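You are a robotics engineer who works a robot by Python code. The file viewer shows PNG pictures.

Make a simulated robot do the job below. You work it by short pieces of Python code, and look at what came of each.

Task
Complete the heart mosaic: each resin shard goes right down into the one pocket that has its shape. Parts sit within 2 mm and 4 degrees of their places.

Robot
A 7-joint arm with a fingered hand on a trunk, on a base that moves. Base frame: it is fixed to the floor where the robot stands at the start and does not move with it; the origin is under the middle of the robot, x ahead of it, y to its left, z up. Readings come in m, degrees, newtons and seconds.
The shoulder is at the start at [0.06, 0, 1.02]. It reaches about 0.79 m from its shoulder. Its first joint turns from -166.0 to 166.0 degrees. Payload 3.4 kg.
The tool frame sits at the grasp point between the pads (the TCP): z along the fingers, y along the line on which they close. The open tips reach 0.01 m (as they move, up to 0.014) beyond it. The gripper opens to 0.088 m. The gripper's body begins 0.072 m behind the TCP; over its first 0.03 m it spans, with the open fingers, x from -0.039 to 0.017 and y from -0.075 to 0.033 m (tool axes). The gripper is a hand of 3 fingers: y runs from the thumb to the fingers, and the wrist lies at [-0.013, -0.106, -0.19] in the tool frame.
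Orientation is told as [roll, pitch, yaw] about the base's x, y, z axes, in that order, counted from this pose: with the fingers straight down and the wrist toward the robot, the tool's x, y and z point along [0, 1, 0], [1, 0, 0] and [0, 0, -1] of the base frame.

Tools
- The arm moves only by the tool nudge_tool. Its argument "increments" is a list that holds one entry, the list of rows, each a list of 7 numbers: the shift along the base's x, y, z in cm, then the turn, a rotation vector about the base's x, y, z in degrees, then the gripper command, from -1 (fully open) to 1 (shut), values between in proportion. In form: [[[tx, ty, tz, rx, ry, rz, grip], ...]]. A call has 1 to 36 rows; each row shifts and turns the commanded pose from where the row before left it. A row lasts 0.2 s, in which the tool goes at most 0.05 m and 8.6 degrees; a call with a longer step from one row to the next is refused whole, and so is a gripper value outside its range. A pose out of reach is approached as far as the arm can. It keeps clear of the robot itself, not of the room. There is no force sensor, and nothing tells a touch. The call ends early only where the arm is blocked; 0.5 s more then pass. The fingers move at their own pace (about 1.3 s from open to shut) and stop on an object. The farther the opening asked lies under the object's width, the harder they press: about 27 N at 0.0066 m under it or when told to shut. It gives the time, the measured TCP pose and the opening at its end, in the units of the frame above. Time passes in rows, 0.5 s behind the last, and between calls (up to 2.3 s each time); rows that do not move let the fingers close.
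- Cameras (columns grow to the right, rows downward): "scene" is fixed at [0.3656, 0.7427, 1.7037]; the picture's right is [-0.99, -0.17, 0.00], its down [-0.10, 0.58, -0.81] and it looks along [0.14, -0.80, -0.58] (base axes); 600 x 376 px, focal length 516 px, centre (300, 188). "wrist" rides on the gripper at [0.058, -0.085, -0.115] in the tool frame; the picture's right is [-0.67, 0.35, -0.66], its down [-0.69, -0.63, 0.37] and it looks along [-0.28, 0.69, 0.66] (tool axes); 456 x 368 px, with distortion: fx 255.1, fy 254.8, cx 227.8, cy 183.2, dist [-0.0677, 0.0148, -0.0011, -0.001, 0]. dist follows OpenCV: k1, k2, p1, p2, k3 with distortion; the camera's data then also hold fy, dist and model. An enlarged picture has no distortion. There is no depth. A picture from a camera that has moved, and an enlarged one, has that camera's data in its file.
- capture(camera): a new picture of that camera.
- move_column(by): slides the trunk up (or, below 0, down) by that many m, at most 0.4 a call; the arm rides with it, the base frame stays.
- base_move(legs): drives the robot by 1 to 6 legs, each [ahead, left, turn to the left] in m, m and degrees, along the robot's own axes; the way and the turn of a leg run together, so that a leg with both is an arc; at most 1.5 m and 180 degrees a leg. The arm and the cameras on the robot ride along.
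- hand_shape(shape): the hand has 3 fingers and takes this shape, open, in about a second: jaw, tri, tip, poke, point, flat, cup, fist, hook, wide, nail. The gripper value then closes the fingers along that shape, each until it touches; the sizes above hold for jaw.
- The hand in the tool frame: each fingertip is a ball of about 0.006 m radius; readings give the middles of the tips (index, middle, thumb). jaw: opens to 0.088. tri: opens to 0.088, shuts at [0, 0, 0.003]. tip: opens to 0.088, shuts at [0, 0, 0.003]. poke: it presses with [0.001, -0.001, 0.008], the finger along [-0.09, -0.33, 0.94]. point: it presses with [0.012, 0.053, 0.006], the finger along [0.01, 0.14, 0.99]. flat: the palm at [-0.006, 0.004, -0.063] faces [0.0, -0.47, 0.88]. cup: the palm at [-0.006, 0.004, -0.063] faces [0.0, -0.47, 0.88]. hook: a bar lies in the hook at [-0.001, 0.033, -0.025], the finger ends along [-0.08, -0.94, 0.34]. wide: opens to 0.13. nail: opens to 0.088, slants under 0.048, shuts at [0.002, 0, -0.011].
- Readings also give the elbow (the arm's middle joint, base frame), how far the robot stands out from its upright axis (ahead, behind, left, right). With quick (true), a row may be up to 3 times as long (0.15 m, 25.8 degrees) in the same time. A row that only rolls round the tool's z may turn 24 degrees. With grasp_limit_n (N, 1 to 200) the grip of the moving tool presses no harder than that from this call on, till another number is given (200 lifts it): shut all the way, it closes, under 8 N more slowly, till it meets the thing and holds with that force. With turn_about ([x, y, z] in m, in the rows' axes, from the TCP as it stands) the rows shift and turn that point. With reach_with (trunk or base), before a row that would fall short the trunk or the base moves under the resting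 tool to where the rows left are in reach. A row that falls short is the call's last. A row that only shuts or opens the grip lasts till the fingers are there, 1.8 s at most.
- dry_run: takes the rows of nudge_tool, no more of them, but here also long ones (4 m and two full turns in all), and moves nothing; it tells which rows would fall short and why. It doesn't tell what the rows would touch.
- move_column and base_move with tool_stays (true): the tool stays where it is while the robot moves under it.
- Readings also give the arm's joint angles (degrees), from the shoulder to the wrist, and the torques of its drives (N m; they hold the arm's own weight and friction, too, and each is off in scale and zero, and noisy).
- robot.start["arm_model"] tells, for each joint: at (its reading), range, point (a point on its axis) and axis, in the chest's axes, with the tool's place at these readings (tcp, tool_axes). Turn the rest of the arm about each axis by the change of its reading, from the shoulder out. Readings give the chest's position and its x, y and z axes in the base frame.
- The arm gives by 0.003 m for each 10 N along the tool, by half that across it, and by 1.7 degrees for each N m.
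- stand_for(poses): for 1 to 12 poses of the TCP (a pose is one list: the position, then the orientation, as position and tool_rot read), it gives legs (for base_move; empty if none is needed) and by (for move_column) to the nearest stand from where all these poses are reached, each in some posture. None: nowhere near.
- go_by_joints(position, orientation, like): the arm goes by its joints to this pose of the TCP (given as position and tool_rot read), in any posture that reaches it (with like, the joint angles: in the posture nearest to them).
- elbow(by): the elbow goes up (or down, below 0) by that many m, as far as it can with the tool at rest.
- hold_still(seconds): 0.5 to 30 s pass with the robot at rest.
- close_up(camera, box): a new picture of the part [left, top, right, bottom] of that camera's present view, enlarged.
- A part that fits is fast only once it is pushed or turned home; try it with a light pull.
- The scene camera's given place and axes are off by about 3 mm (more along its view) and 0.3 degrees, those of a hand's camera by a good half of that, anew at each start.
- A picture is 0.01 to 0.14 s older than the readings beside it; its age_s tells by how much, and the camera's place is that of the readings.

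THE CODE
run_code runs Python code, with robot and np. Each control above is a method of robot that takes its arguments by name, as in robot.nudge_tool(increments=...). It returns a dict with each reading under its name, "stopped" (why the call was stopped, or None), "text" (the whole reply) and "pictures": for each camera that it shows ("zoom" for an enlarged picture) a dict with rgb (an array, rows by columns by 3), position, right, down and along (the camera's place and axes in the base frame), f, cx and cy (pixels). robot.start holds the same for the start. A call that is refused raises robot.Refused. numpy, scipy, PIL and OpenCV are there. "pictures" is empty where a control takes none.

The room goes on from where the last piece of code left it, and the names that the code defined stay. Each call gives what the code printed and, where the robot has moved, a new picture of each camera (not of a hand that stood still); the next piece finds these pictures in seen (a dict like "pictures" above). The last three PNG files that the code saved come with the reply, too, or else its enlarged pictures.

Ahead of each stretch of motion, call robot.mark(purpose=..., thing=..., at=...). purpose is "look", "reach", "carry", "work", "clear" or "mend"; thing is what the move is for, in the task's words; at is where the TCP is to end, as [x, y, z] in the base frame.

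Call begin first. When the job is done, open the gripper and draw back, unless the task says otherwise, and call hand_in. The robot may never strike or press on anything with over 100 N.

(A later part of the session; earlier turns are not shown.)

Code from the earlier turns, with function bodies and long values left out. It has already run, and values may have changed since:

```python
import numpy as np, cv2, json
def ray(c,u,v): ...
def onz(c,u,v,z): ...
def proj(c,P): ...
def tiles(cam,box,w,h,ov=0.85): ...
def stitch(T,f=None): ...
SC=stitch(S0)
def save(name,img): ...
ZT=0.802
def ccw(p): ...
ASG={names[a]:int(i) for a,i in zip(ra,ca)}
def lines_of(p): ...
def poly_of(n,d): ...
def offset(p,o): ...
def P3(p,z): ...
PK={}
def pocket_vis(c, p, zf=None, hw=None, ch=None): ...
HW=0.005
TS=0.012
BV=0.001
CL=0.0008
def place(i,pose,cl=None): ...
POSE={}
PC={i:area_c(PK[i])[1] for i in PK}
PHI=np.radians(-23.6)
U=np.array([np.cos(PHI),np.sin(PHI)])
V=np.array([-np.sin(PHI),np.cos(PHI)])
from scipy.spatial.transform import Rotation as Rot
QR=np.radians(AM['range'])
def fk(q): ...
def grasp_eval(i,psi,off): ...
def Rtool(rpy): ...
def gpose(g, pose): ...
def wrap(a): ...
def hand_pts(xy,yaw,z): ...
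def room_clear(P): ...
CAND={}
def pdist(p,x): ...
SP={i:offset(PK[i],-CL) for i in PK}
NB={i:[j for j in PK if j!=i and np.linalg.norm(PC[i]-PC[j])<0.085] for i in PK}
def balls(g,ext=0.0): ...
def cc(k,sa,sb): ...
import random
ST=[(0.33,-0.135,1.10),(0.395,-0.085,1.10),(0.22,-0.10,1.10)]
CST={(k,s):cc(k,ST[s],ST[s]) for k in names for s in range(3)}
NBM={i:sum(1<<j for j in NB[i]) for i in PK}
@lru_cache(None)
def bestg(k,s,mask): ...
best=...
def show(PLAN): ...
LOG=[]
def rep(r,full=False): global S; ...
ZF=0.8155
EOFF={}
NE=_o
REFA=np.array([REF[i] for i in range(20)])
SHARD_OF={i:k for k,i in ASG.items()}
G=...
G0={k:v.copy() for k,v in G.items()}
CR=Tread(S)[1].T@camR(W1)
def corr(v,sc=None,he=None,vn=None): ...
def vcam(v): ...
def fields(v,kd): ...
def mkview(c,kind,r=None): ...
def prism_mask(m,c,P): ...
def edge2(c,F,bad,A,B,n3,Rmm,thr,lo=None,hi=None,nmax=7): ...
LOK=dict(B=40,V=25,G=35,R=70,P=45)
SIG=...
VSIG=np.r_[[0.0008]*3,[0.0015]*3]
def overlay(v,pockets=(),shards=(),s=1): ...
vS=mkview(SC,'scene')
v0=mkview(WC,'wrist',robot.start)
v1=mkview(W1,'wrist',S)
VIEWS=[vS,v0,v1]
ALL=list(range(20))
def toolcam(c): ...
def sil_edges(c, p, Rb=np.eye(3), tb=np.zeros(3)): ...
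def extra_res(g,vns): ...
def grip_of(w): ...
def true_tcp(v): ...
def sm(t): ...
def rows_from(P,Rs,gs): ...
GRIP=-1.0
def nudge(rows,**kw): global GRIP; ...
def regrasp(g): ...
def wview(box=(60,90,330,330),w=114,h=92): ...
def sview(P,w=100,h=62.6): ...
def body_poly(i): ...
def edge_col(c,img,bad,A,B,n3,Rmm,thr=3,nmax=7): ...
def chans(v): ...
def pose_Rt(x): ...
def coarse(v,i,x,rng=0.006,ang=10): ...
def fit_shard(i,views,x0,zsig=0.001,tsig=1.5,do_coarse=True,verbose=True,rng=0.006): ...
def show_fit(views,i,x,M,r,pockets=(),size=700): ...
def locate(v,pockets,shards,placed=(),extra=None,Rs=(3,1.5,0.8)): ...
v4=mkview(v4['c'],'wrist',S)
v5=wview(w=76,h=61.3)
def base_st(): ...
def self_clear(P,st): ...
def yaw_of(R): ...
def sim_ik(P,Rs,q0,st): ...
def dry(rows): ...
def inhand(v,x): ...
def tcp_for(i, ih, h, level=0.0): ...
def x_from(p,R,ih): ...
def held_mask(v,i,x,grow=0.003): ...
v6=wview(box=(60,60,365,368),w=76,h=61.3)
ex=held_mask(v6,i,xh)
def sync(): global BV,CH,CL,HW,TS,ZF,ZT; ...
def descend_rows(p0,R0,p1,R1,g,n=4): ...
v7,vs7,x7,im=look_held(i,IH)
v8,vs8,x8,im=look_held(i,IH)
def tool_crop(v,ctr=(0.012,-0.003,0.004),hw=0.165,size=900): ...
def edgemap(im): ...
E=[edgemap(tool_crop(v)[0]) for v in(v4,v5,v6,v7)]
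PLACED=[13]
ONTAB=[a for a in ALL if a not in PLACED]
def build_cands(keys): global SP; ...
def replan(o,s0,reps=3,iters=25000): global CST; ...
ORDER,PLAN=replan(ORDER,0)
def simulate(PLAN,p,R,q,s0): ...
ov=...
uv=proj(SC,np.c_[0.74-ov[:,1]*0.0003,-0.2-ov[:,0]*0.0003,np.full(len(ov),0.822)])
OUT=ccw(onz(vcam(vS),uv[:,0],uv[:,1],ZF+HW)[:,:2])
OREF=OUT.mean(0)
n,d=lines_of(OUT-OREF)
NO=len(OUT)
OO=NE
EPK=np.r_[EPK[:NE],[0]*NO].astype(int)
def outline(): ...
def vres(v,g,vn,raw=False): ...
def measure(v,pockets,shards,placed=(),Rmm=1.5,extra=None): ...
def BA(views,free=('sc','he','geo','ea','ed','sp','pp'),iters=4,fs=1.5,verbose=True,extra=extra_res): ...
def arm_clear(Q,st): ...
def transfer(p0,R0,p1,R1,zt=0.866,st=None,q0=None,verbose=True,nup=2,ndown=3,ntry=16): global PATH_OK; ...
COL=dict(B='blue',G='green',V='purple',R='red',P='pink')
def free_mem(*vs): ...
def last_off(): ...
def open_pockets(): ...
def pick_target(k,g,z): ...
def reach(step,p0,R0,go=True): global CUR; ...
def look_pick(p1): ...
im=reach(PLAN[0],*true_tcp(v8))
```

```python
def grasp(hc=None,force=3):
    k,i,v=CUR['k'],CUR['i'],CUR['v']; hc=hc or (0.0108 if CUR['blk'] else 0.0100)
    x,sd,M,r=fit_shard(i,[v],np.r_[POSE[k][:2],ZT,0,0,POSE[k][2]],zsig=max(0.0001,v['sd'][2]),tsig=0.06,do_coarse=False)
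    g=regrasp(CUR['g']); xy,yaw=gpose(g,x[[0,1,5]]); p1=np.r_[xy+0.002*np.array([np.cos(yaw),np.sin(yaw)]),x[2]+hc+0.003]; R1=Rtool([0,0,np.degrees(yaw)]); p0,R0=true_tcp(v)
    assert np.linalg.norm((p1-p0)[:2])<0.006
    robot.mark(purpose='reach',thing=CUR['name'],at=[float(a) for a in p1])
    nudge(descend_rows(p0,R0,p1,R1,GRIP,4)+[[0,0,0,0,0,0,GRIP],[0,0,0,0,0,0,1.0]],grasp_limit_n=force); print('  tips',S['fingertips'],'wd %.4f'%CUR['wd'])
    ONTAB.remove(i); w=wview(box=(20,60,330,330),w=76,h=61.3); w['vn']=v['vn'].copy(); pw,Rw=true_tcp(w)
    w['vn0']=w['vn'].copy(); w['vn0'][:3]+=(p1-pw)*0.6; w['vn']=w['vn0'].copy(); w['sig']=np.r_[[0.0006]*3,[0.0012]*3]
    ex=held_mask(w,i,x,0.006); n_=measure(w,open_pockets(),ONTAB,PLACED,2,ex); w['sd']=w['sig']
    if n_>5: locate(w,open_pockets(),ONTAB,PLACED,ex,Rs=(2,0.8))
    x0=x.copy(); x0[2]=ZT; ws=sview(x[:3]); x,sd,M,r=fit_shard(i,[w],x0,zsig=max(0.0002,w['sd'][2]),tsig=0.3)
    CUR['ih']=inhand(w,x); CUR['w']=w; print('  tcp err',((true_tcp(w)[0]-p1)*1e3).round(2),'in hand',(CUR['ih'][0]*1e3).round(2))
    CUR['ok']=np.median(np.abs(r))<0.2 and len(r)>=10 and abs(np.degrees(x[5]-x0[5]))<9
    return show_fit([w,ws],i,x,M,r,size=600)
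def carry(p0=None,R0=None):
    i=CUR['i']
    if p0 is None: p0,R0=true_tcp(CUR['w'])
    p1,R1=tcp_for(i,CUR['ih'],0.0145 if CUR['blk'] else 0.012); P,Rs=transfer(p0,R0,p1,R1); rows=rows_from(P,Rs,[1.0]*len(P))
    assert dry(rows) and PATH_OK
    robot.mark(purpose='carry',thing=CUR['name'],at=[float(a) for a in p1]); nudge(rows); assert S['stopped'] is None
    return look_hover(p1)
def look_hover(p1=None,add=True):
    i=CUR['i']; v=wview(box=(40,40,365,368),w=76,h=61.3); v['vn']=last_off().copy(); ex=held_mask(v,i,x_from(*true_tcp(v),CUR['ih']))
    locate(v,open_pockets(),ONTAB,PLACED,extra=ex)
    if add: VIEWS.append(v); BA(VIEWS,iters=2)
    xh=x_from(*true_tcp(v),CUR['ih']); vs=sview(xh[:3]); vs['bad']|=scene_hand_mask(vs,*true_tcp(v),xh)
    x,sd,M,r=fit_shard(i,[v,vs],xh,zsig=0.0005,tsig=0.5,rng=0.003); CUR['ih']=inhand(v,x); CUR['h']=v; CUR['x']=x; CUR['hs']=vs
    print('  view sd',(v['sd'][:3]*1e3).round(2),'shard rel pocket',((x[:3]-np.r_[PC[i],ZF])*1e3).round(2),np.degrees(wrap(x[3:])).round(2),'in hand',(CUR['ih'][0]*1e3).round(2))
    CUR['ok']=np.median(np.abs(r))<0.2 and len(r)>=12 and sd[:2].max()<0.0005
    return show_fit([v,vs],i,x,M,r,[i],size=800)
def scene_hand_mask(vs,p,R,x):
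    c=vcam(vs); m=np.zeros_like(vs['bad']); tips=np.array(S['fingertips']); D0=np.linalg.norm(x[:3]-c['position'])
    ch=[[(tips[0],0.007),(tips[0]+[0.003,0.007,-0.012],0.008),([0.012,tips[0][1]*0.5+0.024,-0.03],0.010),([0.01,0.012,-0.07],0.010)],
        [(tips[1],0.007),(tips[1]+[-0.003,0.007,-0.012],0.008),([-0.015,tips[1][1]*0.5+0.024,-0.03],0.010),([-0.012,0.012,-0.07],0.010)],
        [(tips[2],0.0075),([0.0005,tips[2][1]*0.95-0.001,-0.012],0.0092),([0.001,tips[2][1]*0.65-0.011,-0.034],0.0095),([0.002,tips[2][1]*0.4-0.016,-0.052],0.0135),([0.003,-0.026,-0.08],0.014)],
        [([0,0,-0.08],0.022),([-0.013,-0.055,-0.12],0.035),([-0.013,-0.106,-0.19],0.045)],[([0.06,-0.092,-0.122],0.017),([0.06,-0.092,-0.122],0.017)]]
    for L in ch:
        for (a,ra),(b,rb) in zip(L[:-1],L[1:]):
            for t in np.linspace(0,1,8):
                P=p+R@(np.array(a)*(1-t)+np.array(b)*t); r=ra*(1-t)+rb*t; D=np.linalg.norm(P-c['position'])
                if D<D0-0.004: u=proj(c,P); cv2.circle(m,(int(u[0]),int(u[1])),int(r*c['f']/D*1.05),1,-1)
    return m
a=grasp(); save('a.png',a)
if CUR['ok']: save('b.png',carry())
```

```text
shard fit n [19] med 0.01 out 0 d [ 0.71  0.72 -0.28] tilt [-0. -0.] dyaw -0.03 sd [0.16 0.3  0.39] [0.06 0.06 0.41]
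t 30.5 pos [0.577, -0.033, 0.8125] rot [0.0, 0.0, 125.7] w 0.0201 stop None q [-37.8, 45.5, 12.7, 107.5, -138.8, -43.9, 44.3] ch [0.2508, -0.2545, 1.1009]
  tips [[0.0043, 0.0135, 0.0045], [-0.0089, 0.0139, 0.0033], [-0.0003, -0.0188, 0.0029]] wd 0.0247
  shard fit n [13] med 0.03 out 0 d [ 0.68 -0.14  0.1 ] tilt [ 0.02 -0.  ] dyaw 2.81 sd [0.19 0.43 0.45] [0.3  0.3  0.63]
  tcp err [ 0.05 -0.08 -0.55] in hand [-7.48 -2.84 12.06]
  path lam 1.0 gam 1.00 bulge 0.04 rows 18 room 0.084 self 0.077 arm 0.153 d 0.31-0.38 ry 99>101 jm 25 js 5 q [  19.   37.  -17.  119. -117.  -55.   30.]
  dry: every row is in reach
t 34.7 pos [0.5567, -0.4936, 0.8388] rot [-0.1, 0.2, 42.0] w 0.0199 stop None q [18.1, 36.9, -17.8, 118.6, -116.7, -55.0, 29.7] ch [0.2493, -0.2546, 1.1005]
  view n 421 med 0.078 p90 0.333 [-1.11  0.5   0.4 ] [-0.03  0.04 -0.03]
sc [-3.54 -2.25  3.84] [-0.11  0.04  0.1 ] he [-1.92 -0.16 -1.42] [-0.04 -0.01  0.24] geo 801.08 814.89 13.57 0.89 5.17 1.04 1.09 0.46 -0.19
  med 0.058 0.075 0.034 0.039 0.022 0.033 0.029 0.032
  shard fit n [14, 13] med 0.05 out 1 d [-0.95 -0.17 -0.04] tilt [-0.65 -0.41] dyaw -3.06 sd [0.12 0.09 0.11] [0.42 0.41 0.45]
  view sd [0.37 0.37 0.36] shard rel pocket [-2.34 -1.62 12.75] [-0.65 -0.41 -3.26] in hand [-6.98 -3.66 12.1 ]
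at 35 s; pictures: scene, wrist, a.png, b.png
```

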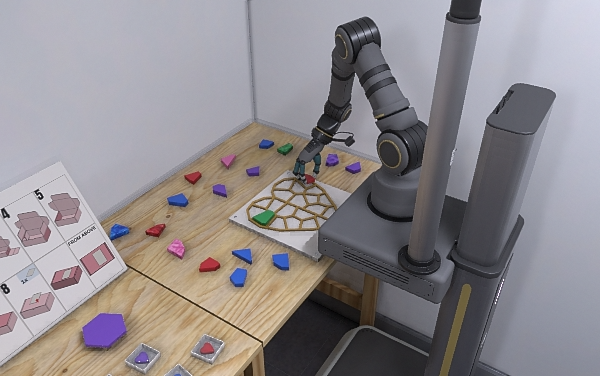

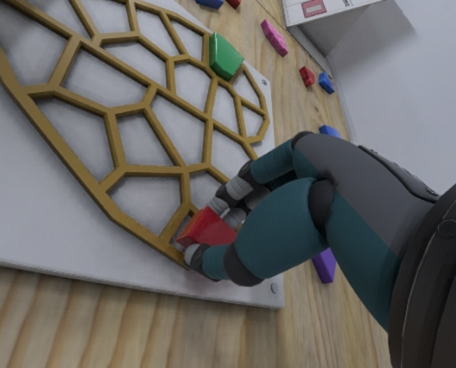

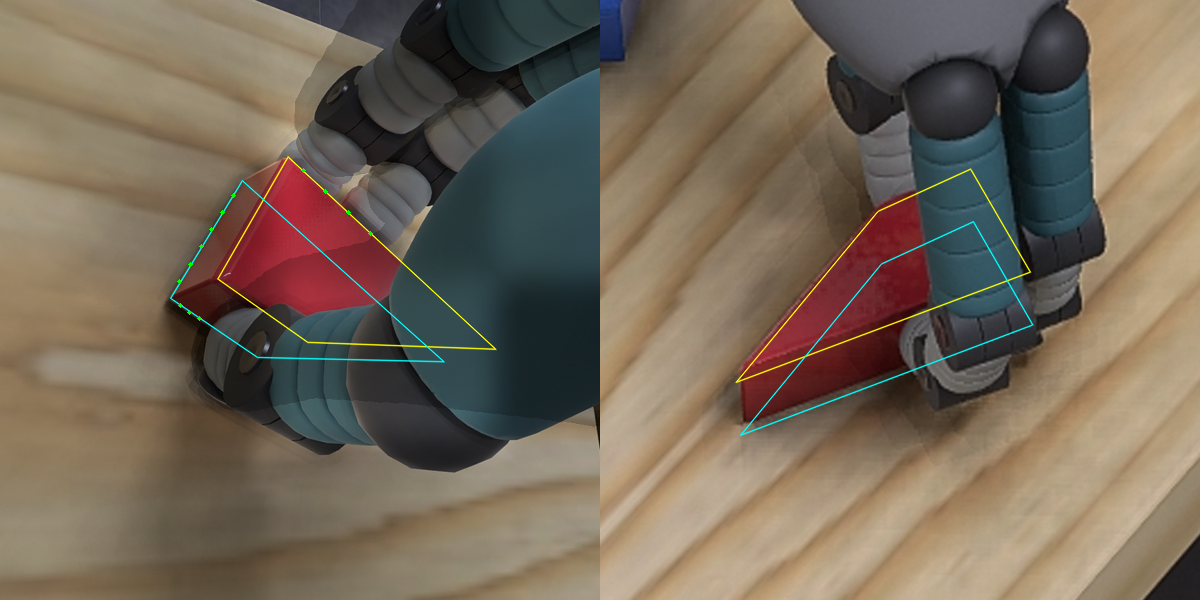

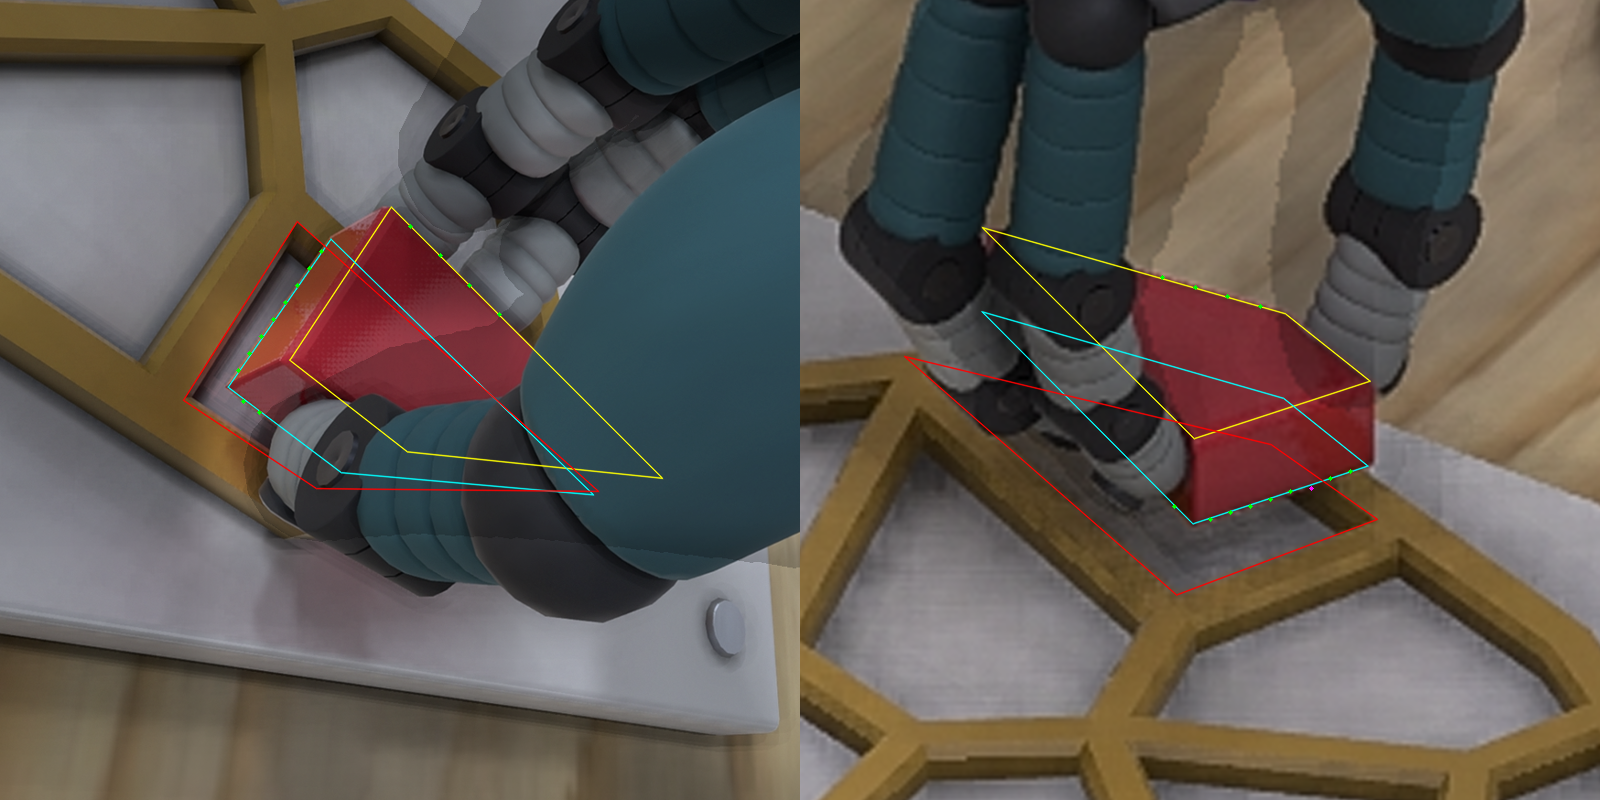

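```python
def badc(v):
    if 'badc' not in v:
        f=cv2.GaussianBlur(v['c']['rgb'].astype(np.float32),(0,0),1.5)+6; r,g,b=f[...,0],f[...,1],f[...,2]
        teal=((g>r*1.25)&(b>g*0.98)&(b<g*1.42)).astype(np.uint8); teal=cv2.morphologyEx(teal,cv2.MORPH_OPEN,np.ones((9,9),np.uint8))
        v['badc']=cv2.dilate(teal,np.ones((19,19),np.uint8))|cv2.dilate((v['c']['rgb'].max(-1)==0).astype(np.uint8),np.ones((5,5),np.uint8))
    return v['badc']
def fit_shard(i,views,x0,zsig=0.001,tsig=1.5,do_coarse=True,verbose=True,rng=0.006,top_only=False,Rs=(1.8,1.2,0.8,0.6)):
    kd=SHARD_OF[i][0]; p=body_poly(i); n,d=lines_of(p); x=np.array(x0,float); xp=x.copy()
    if do_coarse: x=coarse(views[0],i,x,rng)
    sig=np.r_[0.005,0.005,zsig,np.radians([tsig,tsig,10])]; cams=[vcam(v) for v in views]
    for Rmm in Rs:
        Rb,tb=pose_Rt(x); M=[]
        for vi,(v,c) in enumerate(zip(views,cams)):
            for j,hk,A,B,n3 in sil_edges(c,p,Rb,tb):
                if top_only and hk==0: continue
                wr=v['kind']=='wrist'; nm=int(np.clip(np.linalg.norm(B-A)/(0.0022 if wr else 0.003),3,24))
                e=edge2(c,fields(v,kd),badc(v) if wr and hk else v['bad'],A,B,n3,Rmm,5,LOK[kd],nmax=nm); sg=0.08 if wr else 0.15
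                if hk==0 and wr:
                    sg=0.14
                    if len(e)<3: e=edge_col(c,chans(v),v['bad'],A,B,n3,Rmm,nmax=nm); sg=0.25
                M+=[(*ray(c,*q),*c['position'],j,hk,sg,vi,*q) for q in e]
        M=np.array(M).reshape(-1,12); j=M[:,6].astype(int)
        def res(x):
            Rb,tb=pose_Rt(x); D=M[:,:3]@Rb; C=(M[:,3:6]-tb)@Rb; z=np.where(M[:,7]==0,BV,TS-BV); dn=(D[:,:2]*n[j]).sum(1); s=(z-C[:,2])/D[:,2]
            px=s/np.array([c['f'] for c in cams])[M[:,9].astype(int)]
            return (((C[:,:2]*n[j]).sum(1)+s*dn-d[j]+BV)*np.abs(D[:,2])/np.hypot(dn,D[:,2])-BV-G['geo'][8]*1e3*px)*1e3
        fs=1.5*max(1,Rmm*2-0.5)
        for it in range(6):
            r=res(x)/M[:,8]; J=np.array([(res(x+1e-6*e_)/M[:,8]-r)/1e-6 for e_ in np.eye(6)]).T; w=0.3/(1+(r/fs)**2)
            H=J.T@(J*w[:,None])+np.diag(1/sig**2); x=x-np.linalg.solve(H,J.T@(w*r)+(x-xp)/sig**2)
    sd=np.sqrt(np.diag(np.linalg.inv(H))); r=res(x)
    if verbose: print('  shard fit n',[int((M[:,9]==a).sum()) for a in range(len(views))],'med %.2f out %d'%(np.median(np.abs(r)),(np.abs(r)>0.4).sum()),'d',((x-xp)[:3]*1e3).round(2),'tilt',np.degrees(x[3:5]).round(2),'dyaw %.2f'%np.degrees(x[5]-xp[5]),'sd',(sd[:3]*1e3).round(2),np.degrees(sd[3:]).round(2))
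    return x,sd,M,r
i=CUR['i']; v=CUR['h']; vs=CUR['hs']; w=CUR['w']
xw,sd,M,r=fit_shard(i,[w],x_from(*true_tcp(w),CUR['ih'])*[1,1,1,0,0,1],zsig=0.0005,tsig=0.3); print(inhand(w,xw)[0]*1e3); a=show_fit([w],i,xw,M,r,size=800)
xh=x_from(*true_tcp(v),inhand(w,xw))
x,sd,M,r=fit_shard(i,[v,vs],xh,zsig=0.0005,tsig=0.5,rng=0.003); print(((x[:3]-np.r_[PC[i],ZF])*1e3).round(2),np.degrees(wrap(x[3:])).round(2))
save('a.png',np.hstack([a,show_fit([v,vs],i,x,M,r,[i],size=800)]))
save('b.png',overlay(v,open_pockets(),ONTAB,s=0.75))
```

```text
shard fit n [25] med 0.05 out 0 d [-0.09  0.63  0.15] tilt [0.02 0.  ] dyaw 2.86 sd [0.16 0.38 0.41] [0.3  0.3  0.46]
[-7.26881401 -3.09097988 11.94970211]
  shard fit n [23, 15] med 0.06 out 1 d [-0.66 -0.14 -0.04] tilt [-0.77 -0.58] dyaw -2.82 sd [0.12 0.08 0.1 ] [0.43 0.41 0.42]
[-2.38 -1.59 12.86] [-0.77 -0.58 -3.22]
at 35 s; pictures: b.png
```

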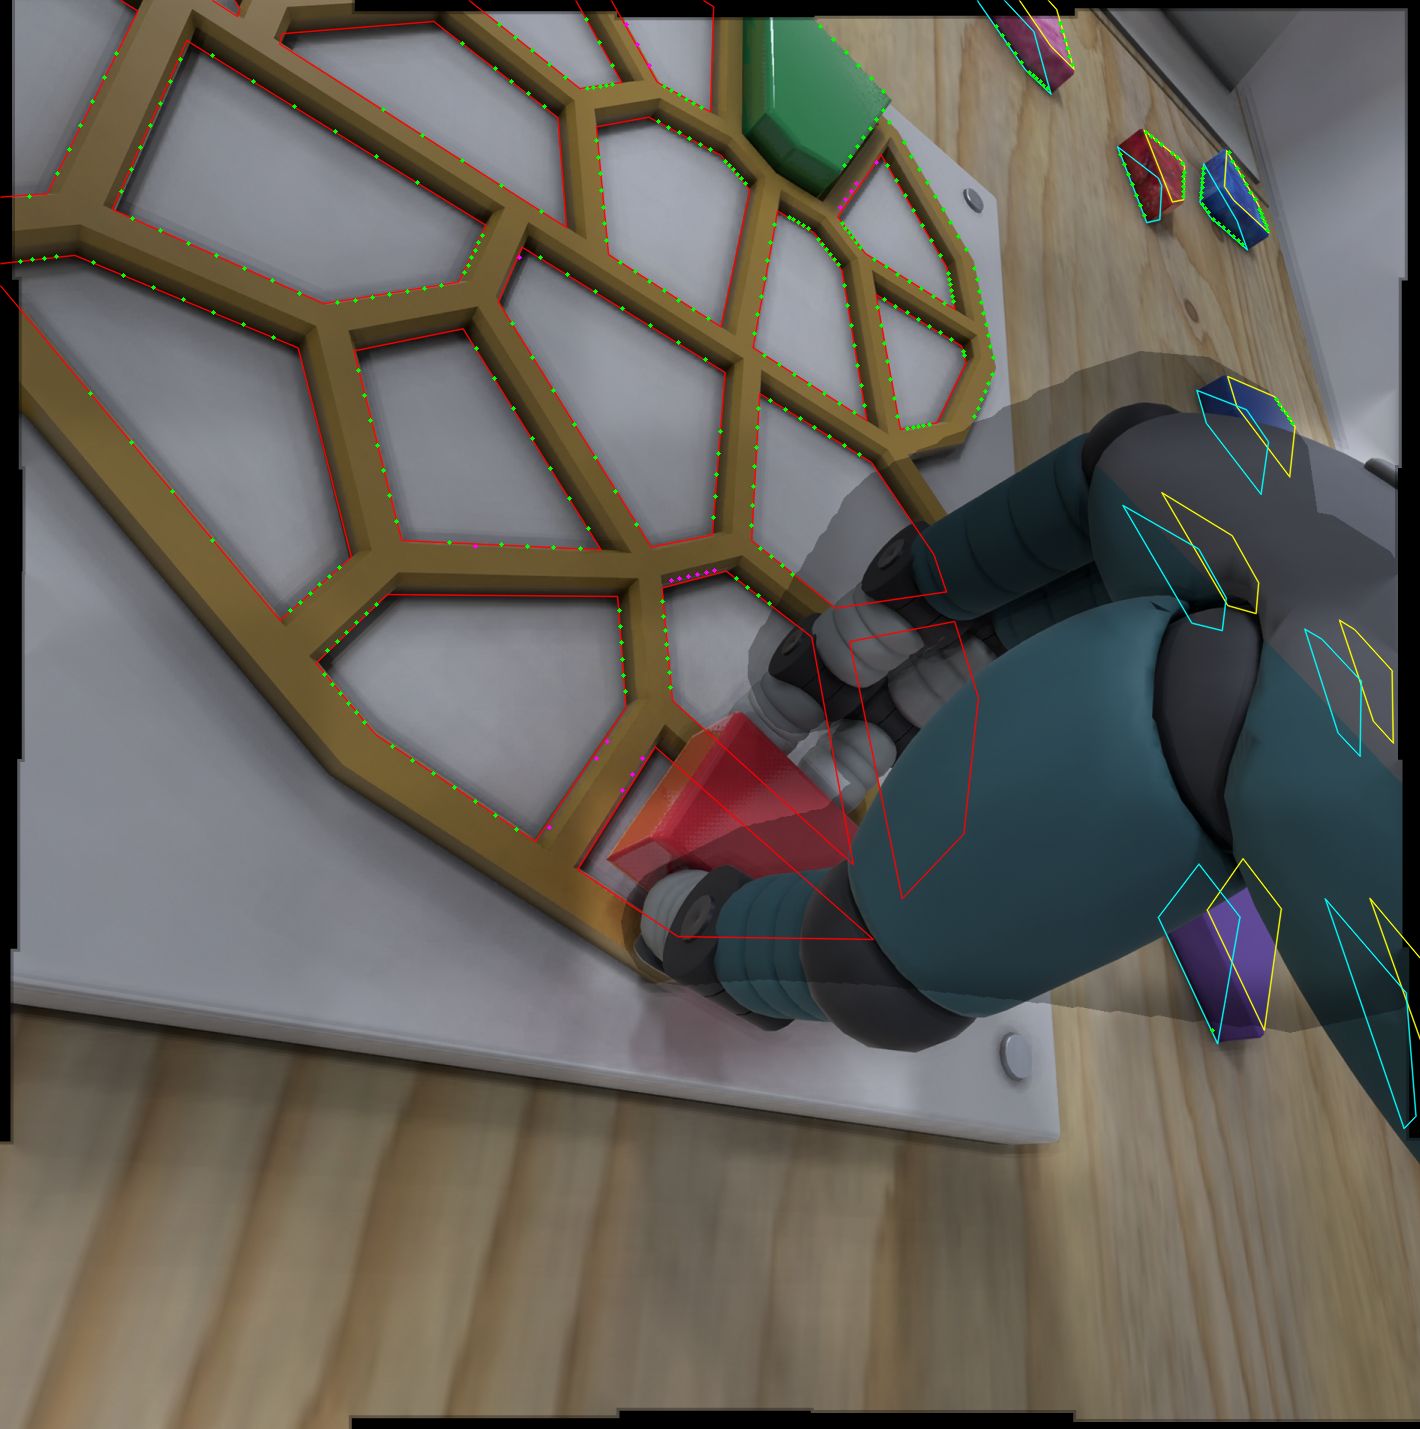

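```python
for l in LOG[4:]: print(l['t'],l['fingertips'],l['grip_width'])
E=[edgemap(tool_crop(v_,ctr=(0.005,-0.003,0.0),hw=0.2)[0]) for v_ in(w,v)]
save('c.png',np.dstack([E[0],E[1],E[1]])); save('d.png',show_fit([v,vs],i,x,M,r,[i],size=800))
```

```text
11.9 [[0.0061, 0.0316, 0.0043], [-0.0086, 0.0332, 0.0027], [-0.0004, -0.0336, 0.0032]] 0.0537
14.9 [[0.0053, 0.0197, 0.004], [-0.0088, 0.0194, 0.0022], [-0.0004, -0.0232, 0.0022]] 0.0296
15.5 [[0.0053, 0.0197, 0.004], [-0.0088, 0.0194, 0.0022], [0.0007, -0.025, 0.0032]] 0.0293
19.5 [[0.005, 0.0197, 0.0028], [-0.0088, 0.0194, 0.0022], [-0.0005, -0.0249, 0.0022]] 0.0306
20.7 [[0.005, 0.0197, 0.0028], [-0.0088, 0.0194, 0.0022], [0.0, -0.0253, 0.0035]] 0.0303
21.9 [[0.0049, 0.0299, 0.0033], [-0.0086, 0.0299, 0.0032], [0.0001, -0.0319, 0.0026]] 0.048
27.7 [[0.0049, 0.0273, 0.0044], [-0.0093, 0.027, 0.0035], [0.0, -0.0265, 0.0028]] 0.0417
30.5 [[0.0043, 0.0135, 0.0045], [-0.0089, 0.0139, 0.0033], [-0.0003, -0.0188, 0.0029]] 0.0201
34.7 [[0.0043, 0.0135, 0.0045], [-0.0091, 0.014, 0.0026], [0.0017, -0.0196, 0.0018]] 0.0199
at 35 s; pictures: c.png, d.png
```

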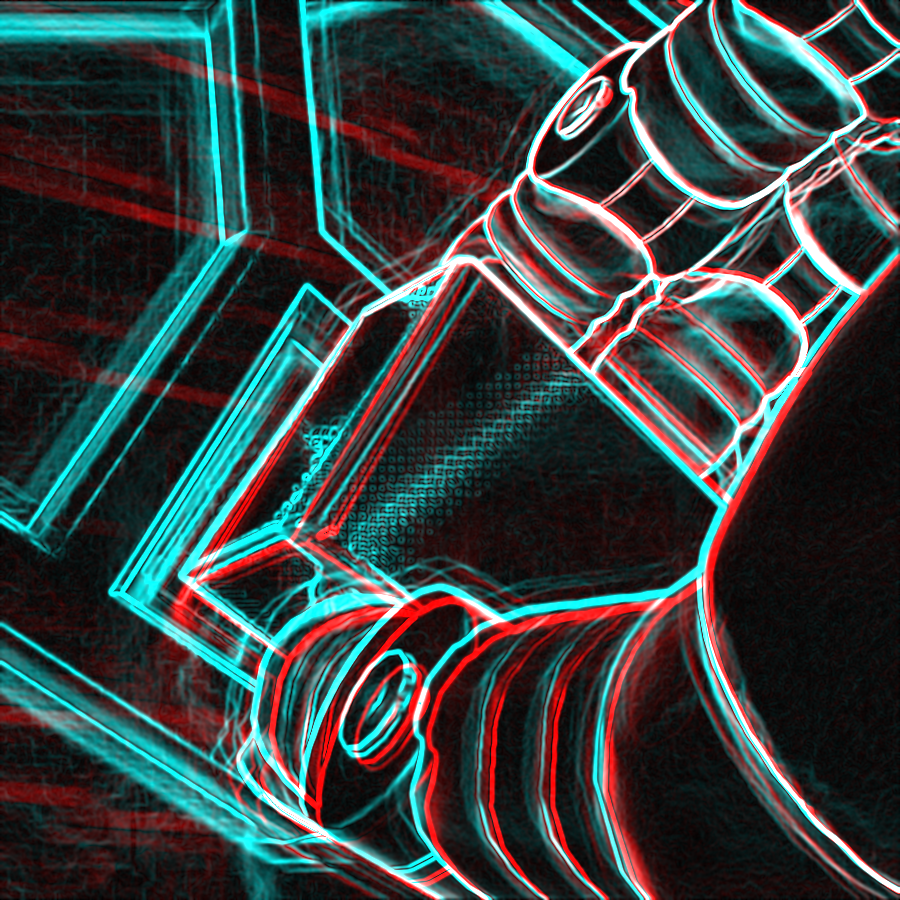

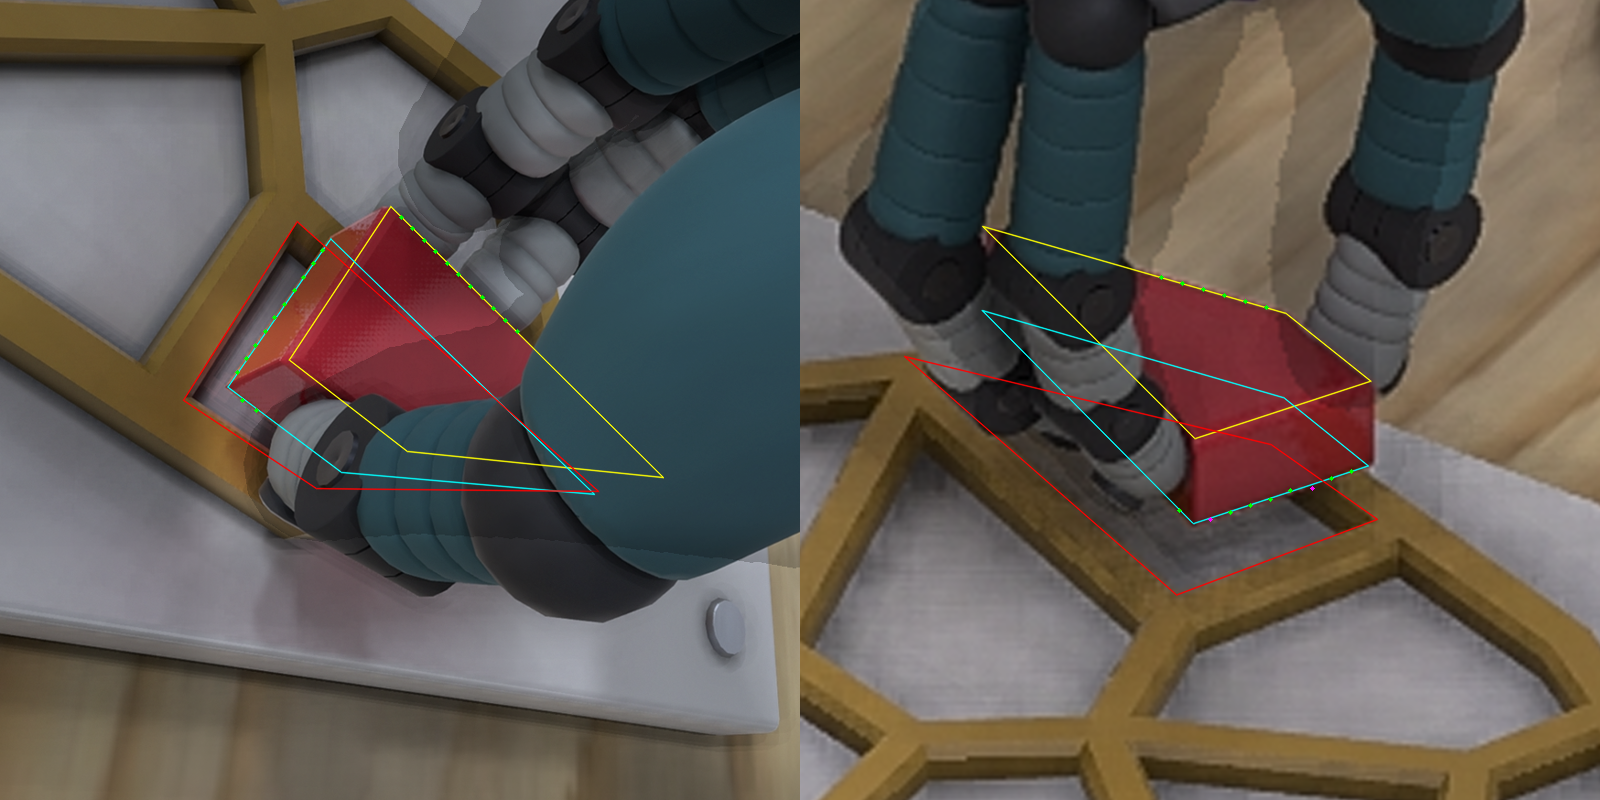

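```python
def quick_view(vref):
    q=mkview(stitch(tiles('wrist',[135,165,265,285],76,61.3)),'wrist',S); pc,Rc=corr(vref)
    q['c'].update({a:vref['c'][a] for a in('position','right','down','along')}); q['vn']=vref['vn'].copy(); return q
for it in range(4):
    rep(robot.hold_still(seconds=0.5)); q=quick_view(v); xq,sd,M,r=fit_shard(i,[q],x,zsig=0.0002,tsig=0.3,do_coarse=False); print(S['fingertips'])
```

```text
t 35.2 pos [0.5567, -0.4935, 0.8387] rot [-0.1, 0.2, 42.0] w 0.0194 stop None q [18.1, 36.9, -17.8, 118.7, -116.7, -55.0, 29.7] ch [0.2493, -0.2546, 1.1005]
  shard fit n [24] med 0.02 out 0 d [ 0.49 -0.32  0.01] tilt [-0.75 -0.54] dyaw 2.04 sd [0.19 0.1  0.2 ] [0.3  0.29 0.43]
[[0.0043, 0.0135, 0.0045], [-0.0093, 0.0149, 0.0031], [0.0008, -0.0203, 0.0017]]
t 35.7 pos [0.5567, -0.4935, 0.8388] rot [-0.1, 0.2, 42.0] w 0.0194 stop None q [18.1, 36.9, -17.8, 118.7, -116.7, -55.0, 29.7] ch [0.2493, -0.2546, 1.1005]
  shard fit n [24] med 0.03 out 0 d [ 0.49 -0.33  0.01] tilt [-0.75 -0.54] dyaw 2.03 sd [0.19 0.1  0.2 ] [0.3  0.29 0.43]
[[0.0043, 0.0135, 0.0045], [-0.0093, 0.0149, 0.0031], [0.0008, -0.0203, 0.0017]]
t 36.2 pos [0.5567, -0.4935, 0.8388] rot [-0.1, 0.2, 42.0] w 0.0194 stop None q [18.1, 36.9, -17.8, 118.7, -116.7, -55.0, 29.7] ch [0.2493, -0.2546, 1.1005]
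  shard fit n [24] med 0.02 out 0 d [ 0.49 -0.33  0.  ] tilt [-0.75 -0.54] dyaw 2.05 sd [0.19 0.1  0.2 ] [0.3  0.29 0.43]
[[0.0043, 0.0135, 0.0045], [-0.0093, 0.0149, 0.0031], [0.0008, -0.0203, 0.0017]]
t 36.8 pos [0.5567, -0.4935, 0.8388] rot [-0.1, 0.2, 42.0] w 0.0194 stop None q [18.1, 36.9, -17.8, 118.7, -116.7, -55.0, 29.7] ch [0.2493, -0.2546, 1.1005]
  shard fit n [24] med 0.02 out 0 d [ 0.49 -0.32  0.  ] tilt [-0.75 -0.54] dyaw 2.05 sd [0.19 0.1  0.2 ] [0.3  0.29 0.43]
[[0.0043, 0.0135, 0.0045], [-0.0093, 0.0149, 0.0031], [0.0008, -0.0203, 0.0017]]
at 37 s; pictures: scene, wrist, 422_zoom.png, 423_zoom.png, 424_zoom.png
```

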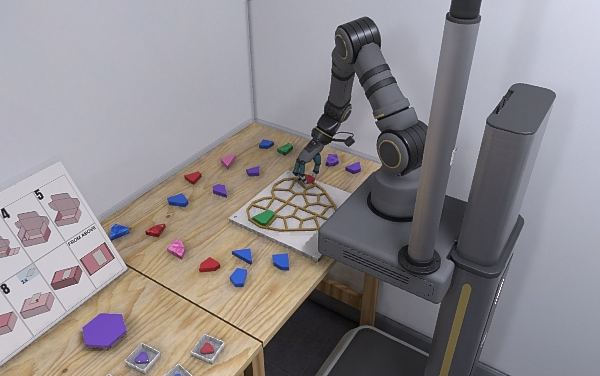

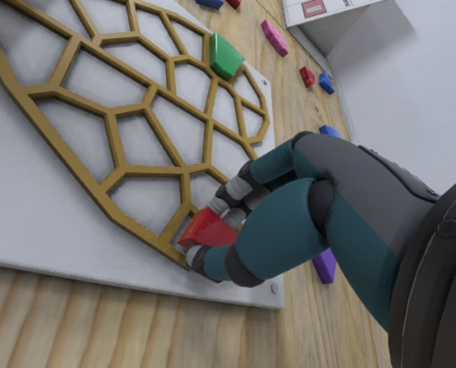

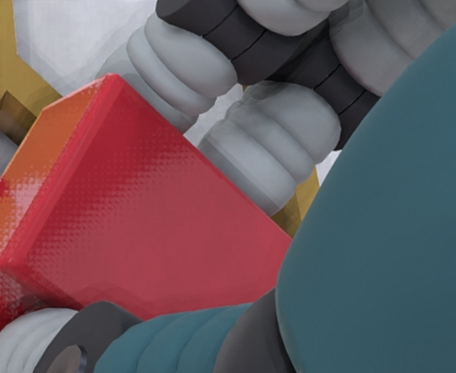

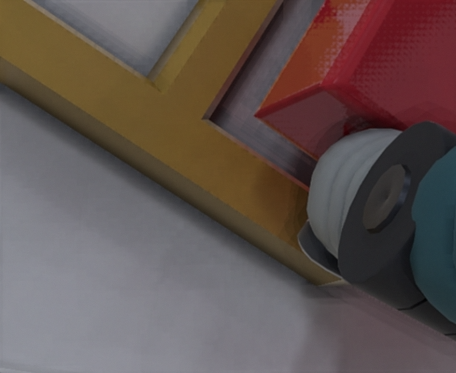

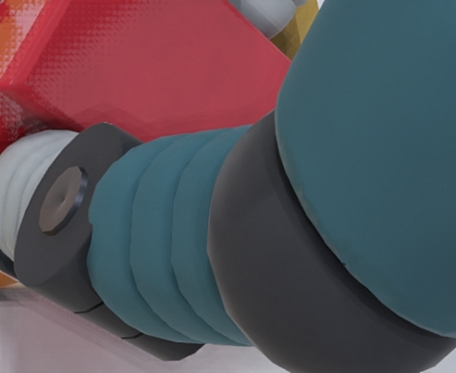

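```python
CUR['ih']=inhand(q,xq)
def margin(i,x):
    Rb,tb=pose_Rt(x); Q=(P3(body_poly(i),0)@Rb.T+tb)[:,:2]; n,d=lines_of(PK[i]); return (d[None]-Q@n.T).min()
def look_low(rng=0.002):
    i=CUR['i']; v=wview(box=(60,60,365,368),w=76,h=61.3); v['vn']=last_off().copy(); ex=held_mask(v,i,x_from(*true_tcp(v),CUR['ih']))
    locate(v,open_pockets(),ONTAB,PLACED,extra=ex); xh=x_from(*true_tcp(v),CUR['ih']); vs=sview(xh[:3]); vs['bad']|=scene_hand_mask(vs,*true_tcp(v),xh)
    low=xh[2]-ZF<0.006; 
    if low: vs['bad']|=rim_mask(vs,i,xh)
    else: vs['bad']|=nb_mask(vs,i,xh); v['bad']=v['bad']|nb_mask(v,i,xh)
    x,sd,M,r=fit_shard(i,[v,vs],xh,zsig=0.0004,tsig=0.5,rng=rng); CUR['ih']=inhand(v,x); CUR['h']=v; CUR['x']=x
    CUR['mg']=margin(i,x); print('  shard rel pocket',((x[:3]-np.r_[PC[i],ZF])*1e3).round(2),np.degrees(wrap(x[3:])).round(2),'margin %.2f'%(CUR['mg']*1e3),'tips',S['fingertips'])
    CUR['ok']=np.median(np.abs(r))<0.2 and len(r)>=10
    im=show_fit([v,vs],i,x,M,r,[i],size=800); free_mem(v); return im
def rim_mask(v,i,x):
    c=vcam(v); m=np.zeros_like(v['bad']); p=body_poly(i); Rb,tb=pose_Rt(x)
    for j,hk,A,B,n3 in sil_edges(c,p,Rb,tb):
        if hk==0: a,b=proj(c,np.array([A,B])).round().astype(int); cv2.line(m,tuple(a.tolist()),tuple(b.tolist()),1,int(c['f']/np.linalg.norm(A-c['position'])*0.005))
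    return m
def nb_mask(v,i,x):
    c=vcam(v); m=np.zeros_like(v['bad']); D=np.linalg.norm((x[:3]-c['position'])[:2])
    for a in PLACED:
        if np.linalg.norm(PC[a]-c['position'][:2])<D+0.01: q_=offset(PK[a],0.0002); prism_mask(m,c,np.vstack([P3(q_,ZF+HW),P3(q_,ZF+TS+0.0005)]))
    return m
def lower(h=None):
    i=CUR['i']; p0,R0=true_tcp(CUR['h']); zb=CUR['ih'][0][2]-0.0095
    if h is None: h=(TS-zb+0.0002) if CUR['blk'] else max(0.001,HW-zb+0.0003)
    p1,R1=tcp_for(i,CUR['ih'],h,level=0.5); assert np.linalg.norm((p1-p0)[:2])<0.008; print('  lower to %.1f'%(h*1e3))
    robot.mark(purpose='carry',thing=CUR['name'],at=[float(a) for a in p1]); nudge(descend_rows(p0,R0,p1,R1,1.0,4 if p0[2]-p1[2]>0.006 else 3)); return look_low()
def release():
    i=CUR['i']; p0,R0=true_tcp(CUR['h']); robot.mark(purpose='clear',thing=CUR['name'],at=[float(a) for a in p0])
    nudge([[0,0,0,0,0,0,grip_of(CUR['wd']+0.011)]]); return look_seat()
def look_seat():
    i=CUR['i']; x0=np.r_[PC[i],ZF,0,0,0]; v=wview(box=(60,60,365,368),w=76,h=61.3); v['vn']=last_off().copy()
    locate(v,[a for a in open_pockets() if a!=i],ONTAB,PLACED,extra=held_mask(v,i,x0,0.004)); vs=sview(x0[:3]); vs['bad']|=scene_hand_mask(vs,*true_tcp(v),x0)
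    x,sd,M,r=fit_shard(i,[v,vs],x0,zsig=0.0004,tsig=0.6,do_coarse=False,top_only=True,Rs=(1.8,1.2,0.8)); CUR['r']=v
    CUR['ok']=len(r)>=8 and np.median(np.abs(r))<0.15 and abs(x[2]-ZF)<0.0006 and np.abs(x[3:5]).max()<0.02 and margin(i,x)>-0.0005
    print('  seat',((x[:3]-x0[:3])*1e3).round(2),np.degrees(x[3:]).round(2),'margin %.2f'%(margin(i,x)*1e3),CUR['ok'])
    im=show_fit([v,vs],i,x0,M,r,[i],size=800); free_mem(v); CUR['xs']=x; return im
def done():
    i=CUR['i']; PLACED.append(i); G['pp'][i]=CUR['xs'][[0,1,5]]; ORDER.remove(CUR['k']); PLAN.pop([s[0] for s in PLAN].index(CUR['k']))
save('a.png',lower())
```

```text
lower to 3.0
t 38.6 pos [0.5606, -0.4906, 0.8296] rot [0.6, 0.1, 43.1] w 0.0195 stop None q [18.0, 39.3, -17.3, 117.0, -116.7, -55.1, 29.5] ch [0.2491, -0.2546, 1.1005]
  view n 356 med 0.041 p90 0.179 [-1.57 -0.96 -0.23] [-0.    0.04 -0.03]
  shard fit n [25, 6] med 0.01 out 2 d [-1.44  1.11  0.25] tilt [-0.19  0.08] dyaw 0.17 sd [0.14 0.08 0.11] [0.48 0.44 0.43]
  shard rel pocket [-1.37  0.99  3.45] [-0.19  0.08  0.12] margin -0.79 tips [[0.0047, 0.0133, 0.0051], [-0.0093, 0.0149, 0.0031], [0.0008, -0.0203, 0.0017]]
at 39 s; pictures: scene, wrist, a.png
```

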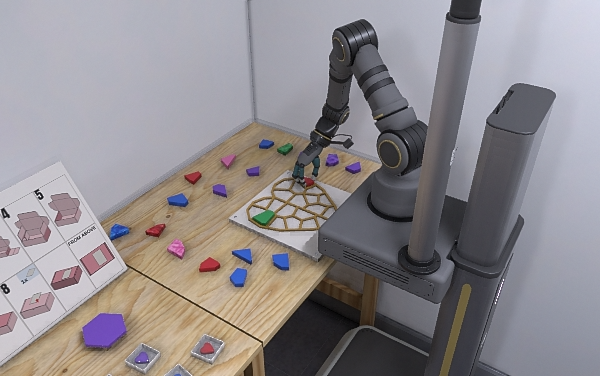

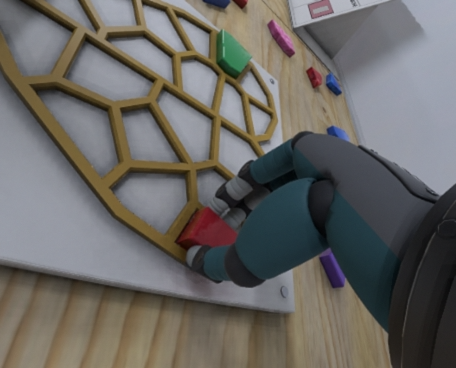

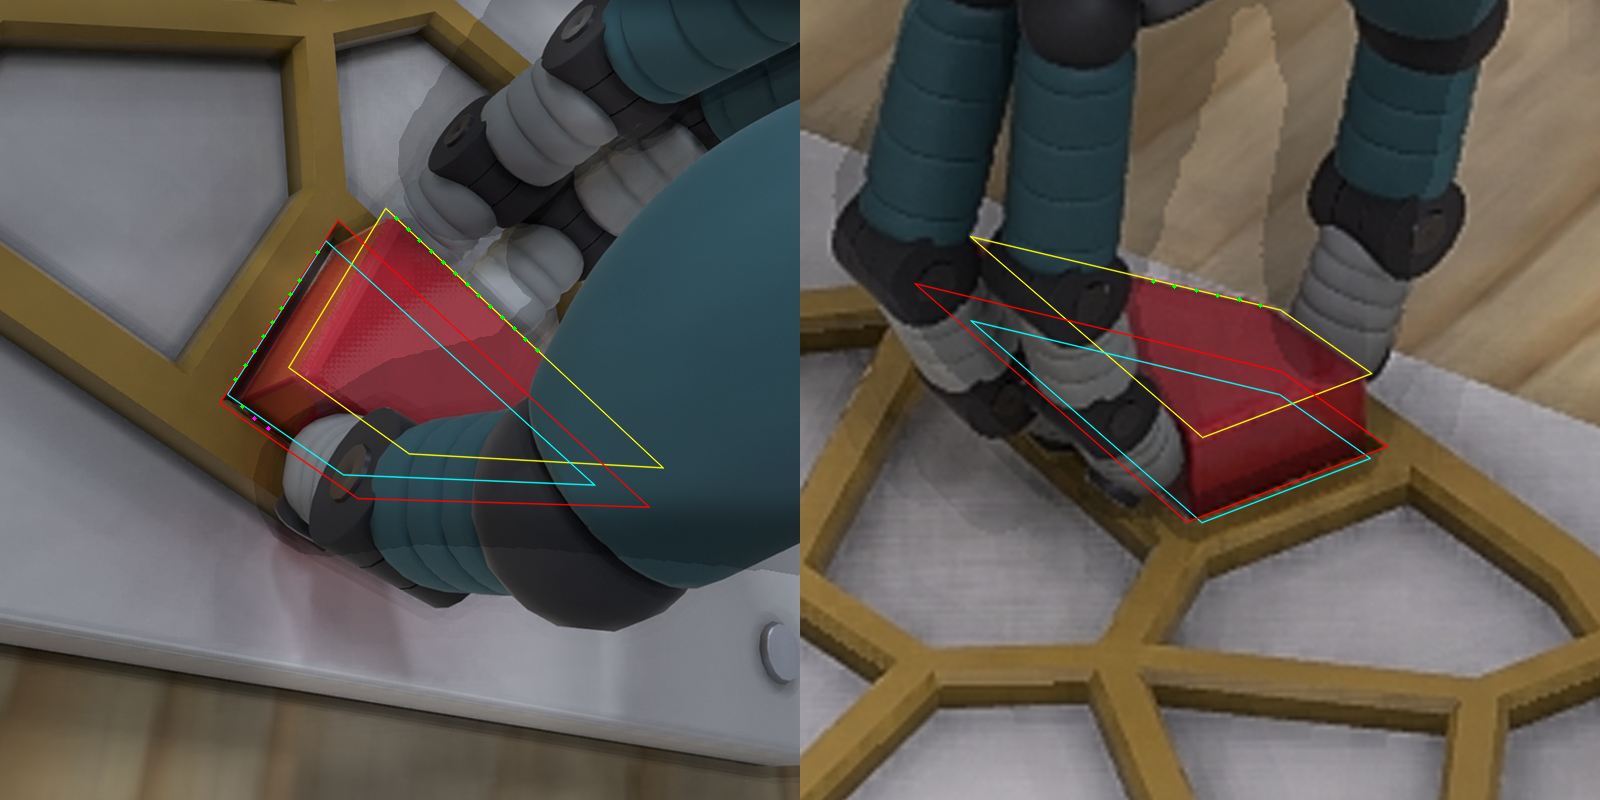

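```python
import inspect
XYS=0.005
_src_fit='''
def fit_shard(i,views,x0,zsig=0.001,tsig=1.5,do_coarse=True,verbose=True,rng=0.006,top_only=False,Rs=(1.8,1.2,0.8,0.6),xysig=0.005,ysig=10):
    kd=SHARD_OF[i][0]; p=body_poly(i); n,d=lines_of(p); x=np.array(x0,float); xp=x.copy()
    if do_coarse: x=coarse(views[0],i,x,rng)
    sig=np.r_[xysig,xysig,zsig,np.radians([tsig,tsig,ysig])]; cams=[vcam(v) for v in views]
    for Rmm in Rs:
        Rb,tb=pose_Rt(x); M=[]
        for vi,(v,c) in enumerate(zip(views,cams)):
            wr=v['kind']=='wrist'
            for j,hk,A,B,n3 in sil_edges(c,p,Rb,tb):
                if top_only and hk==0: continue
                nm=int(np.clip(np.linalg.norm(B-A)/(0.0022 if wr else 0.003),3,24))
                e=edge2(c,fields(v,kd),badc(v) if wr and hk else v['bad'],A,B,n3,Rmm,5,LOK[kd],nmax=nm); sg=0.08 if wr else 0.15
                if hk==0 and wr:
                    sg=0.14
                    if len(e)<3: e=edge_col(c,chans(v),v['bad'],A,B,n3,Rmm,nmax=nm); sg=0.25
                M+=[(*ray(c,*q),*c['position'],j,hk,sg,vi,*q) for q in e]
            # upright silhouette edges
            C=Rb.T@(c['position']-tb); fr=n@C[:2]-d>0
            for j in range(len(p)):
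                if fr[j]==fr[j-1]: continue
                w=p[j]-C[:2]; m=np.array([-w[1],w[0]])/np.linalg.norm(w); m*=np.sign(m@p[j]); z0=max(0.001,ZF+HW+0.003-tb[2]) if top_only else 0.001
                A,B=Rb@np.r_[p[j],z0]+tb,Rb@np.r_[p[j],TS-0.0005]+tb
                e=edge2(c,fields(v,kd),v['bad'],A,B,Rb@np.r_[m,0],Rmm,5,LOK[kd]*0.7,nmax=3) if not wr else edge_col(c,chans(v),v['bad'],A,B,Rb@np.r_[m,0],min(Rmm,1.0),nmax=4)
                M+=[(*ray(c,*q),*c['position'],j,2,0.3,vi,*q) for q in e]
        M=np.array(M).reshape(-1,12); j=M[:,6].astype(int); up=M[:,7]==2
        half=np.arccos(np.clip(-(n*np.roll(n,1,0)).sum(1),-1,1))/2; rv=np.minimum(0.00035,0.0012*np.tan(half)); bis=n+np.roll(n,1,0); bis/=np.linalg.norm(bis,axis=1,keepdims=True); pv=p-bis*(rv/np.sin(half))[:,None]
        def res(x):
            Rb,tb=pose_Rt(x); D=M[:,:3]@Rb; C=(M[:,3:6]-tb)@Rb; z=np.where(M[:,7]==0,BV,TS-BV); dn=(D[:,:2]*n[j]).sum(1); s=(z-C[:,2])/D[:,2]
            px=s/np.array([c['f'] for c in cams])[M[:,9].astype(int)]
            r=((C[:,:2]*n[j]).sum(1)+s*dn-d[j]+BV)*np.abs(D[:,2])/np.hypot(dn,D[:,2])-BV-G['geo'][8]*1e3*px
            m=np.c_[-D[:,1],D[:,0]]/np.hypot(D[:,0],D[:,1])[:,None]; m*=np.sign((m*p[j]).sum(1))[:,None]
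            return np.where(up,((C[:,:2]-pv[j])*m).sum(1)-rv[j],r)*1e3
        fs=1.5*max(1,Rmm*2-0.5)
        for it in range(6):
            r=res(x)/M[:,8]; J=np.array([(res(x+1e-6*e_)/M[:,8]-r)/1e-6 for e_ in np.eye(6)]).T; w=0.3/(1+(r/fs)**2)
            H=J.T@(J*w[:,None])+np.diag(1/sig**2); x=x-np.linalg.solve(H,J.T@(w*r)+(x-xp)/sig**2)
    sd=np.sqrt(np.diag(np.linalg.inv(H))); r=res(x)
    if verbose: print('  shard fit n',[int((M[:,9]==a).sum()) for a in range(len(views))],'med %.2f out %d'%(np.median(np.abs(r)),(np.abs(r)>0.4).sum()),'d',((x-xp)[:3]*1e3).round(2),'tilt',np.degrees(x[3:5]).round(2),'dyaw %.2f'%np.degrees(x[5]-xp[5]),'sd',(sd[:3]*1e3).round(2),np.degrees(sd[3:]).round(2),'up',r[up].round(1))
    return x,sd,M,r
'''
exec(_src_fit)
def look_low():
    i=CUR['i']; v=wview(box=(60,60,365,368),w=76,h=61.3); v['vn']=last_off().copy(); ex=held_mask(v,i,x_from(*true_tcp(v),CUR['ih']))
    locate(v,open_pockets(),ONTAB,PLACED,extra=ex); xh=x_from(*true_tcp(v),CUR['ih']); vs=sview(xh[:3]); vs['bad']|=scene_hand_mask(vs,*true_tcp(v),xh)
    low=xh[2]-ZF<0.0065
    vs['bad']|=nb_mask(vs,i,xh); v['bad']=v['bad']|nb_mask(v,i,xh)
    x,sd,M,r=fit_shard(i,[v,vs],xh,zsig=0.0004,tsig=0.5,do_coarse=False,top_only=low,xysig=0.0007,ysig=2,Rs=(1.2,0.8,0.6)); CUR['ih']=inhand(v,x); CUR['h']=v; CUR['x']=x
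    CUR['mg']=margin(i,x); print('  shard rel pocket',((x[:3]-np.r_[PC[i],ZF])*1e3).round(2),np.degrees(wrap(x[3:])).round(2),'margin %.2f'%(CUR['mg']*1e3),'tips',S['fingertips'])
    CUR['ok']=np.median(np.abs(r))<0.2 and len(r)>=10
    im=show_fit([v,vs],i,x,M,r,[i],size=700); free_mem(v); return im
def look_seat():
    i=CUR['i']; x0=np.r_[PC[i],ZF,0,0,0]; v=wview(box=(60,60,365,368),w=76,h=61.3); v['vn']=last_off().copy()
    locate(v,[a for a in open_pockets() if a!=i],ONTAB,PLACED,extra=held_mask(v,i,x0,0.004)); vs=sview(x0[:3]); vs['bad']|=scene_hand_mask(vs,*true_tcp(v),x0)
    x,sd,M,r=fit_shard(i,[v,vs],x0,zsig=0.0003,tsig=0.5,do_coarse=False,top_only=True,Rs=(1.8,1.2,0.8),xysig=0.0007,ysig=1.5); CUR['r']=v
    CUR['ok']=len(r)>=8 and np.median(np.abs(r))<0.15 and abs(x[2]-ZF)<0.0005 and np.abs(x[3:5]).max()<0.02 and margin(i,x)>-0.0005
    print('  seat',((x[:3]-x0[:3])*1e3).round(2),np.degrees(x[3:]).round(2),'margin %.2f'%(margin(i,x)*1e3),CUR['ok'])
    im=show_fit([v,vs],i,x0,M,r,[i],size=700); free_mem(v); CUR['xs']=x; return im
CUR['ih']=inhand(q,xq); a=look_low(); b=release(); save('a.png',np.vstack([a,b]))
```

```text
view n 355 med 0.041 p90 0.199 [-1.58 -0.97 -0.22] [-0.    0.04 -0.03]
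  shard fit n [14, 6] med 0.01 out 0 d [ 0.05  0.05 -0.2 ] tilt [-0.22  0.11] dyaw 0.10 sd [0.3  0.22 0.14] [0.49 0.48 0.55] up [ 0.1 -0.3  0. ]
  shard rel pocket [ 0.12 -0.06  3.  ] [-0.22  0.11  0.05] margin 0.82 tips [[0.0047, 0.0133, 0.0051], [-0.0093, 0.0149, 0.0031], [0.0008, -0.0203, 0.0017]]
t 40.0 pos [0.5599, -0.4915, 0.8287] rot [0.6, 0.2, 43.1] w 0.0355 stop None q [18.0, 39.4, -17.2, 117.0, -116.6, -55.0, 29.4] ch [0.2493, -0.2546, 1.1005]
  view n 352 med 0.038 p90 0.188 [-3.11 -0.11  0.68] [ 0.05 -0.02 -0.01]
  shard fit n [13, 10] med 0.03 out 1 d [ 0.16 -0.16  0.44] tilt [-0.05 -0.07] dyaw 0.14 sd [0.31 0.24 0.11] [0.47 0.43 0.46] up [0.2 0.4]
  seat [ 0.16 -0.16  0.44] [-0.05 -0.07  0.14] margin 0.76 True
at 40 s; pictures: scene, wrist, a.png
```

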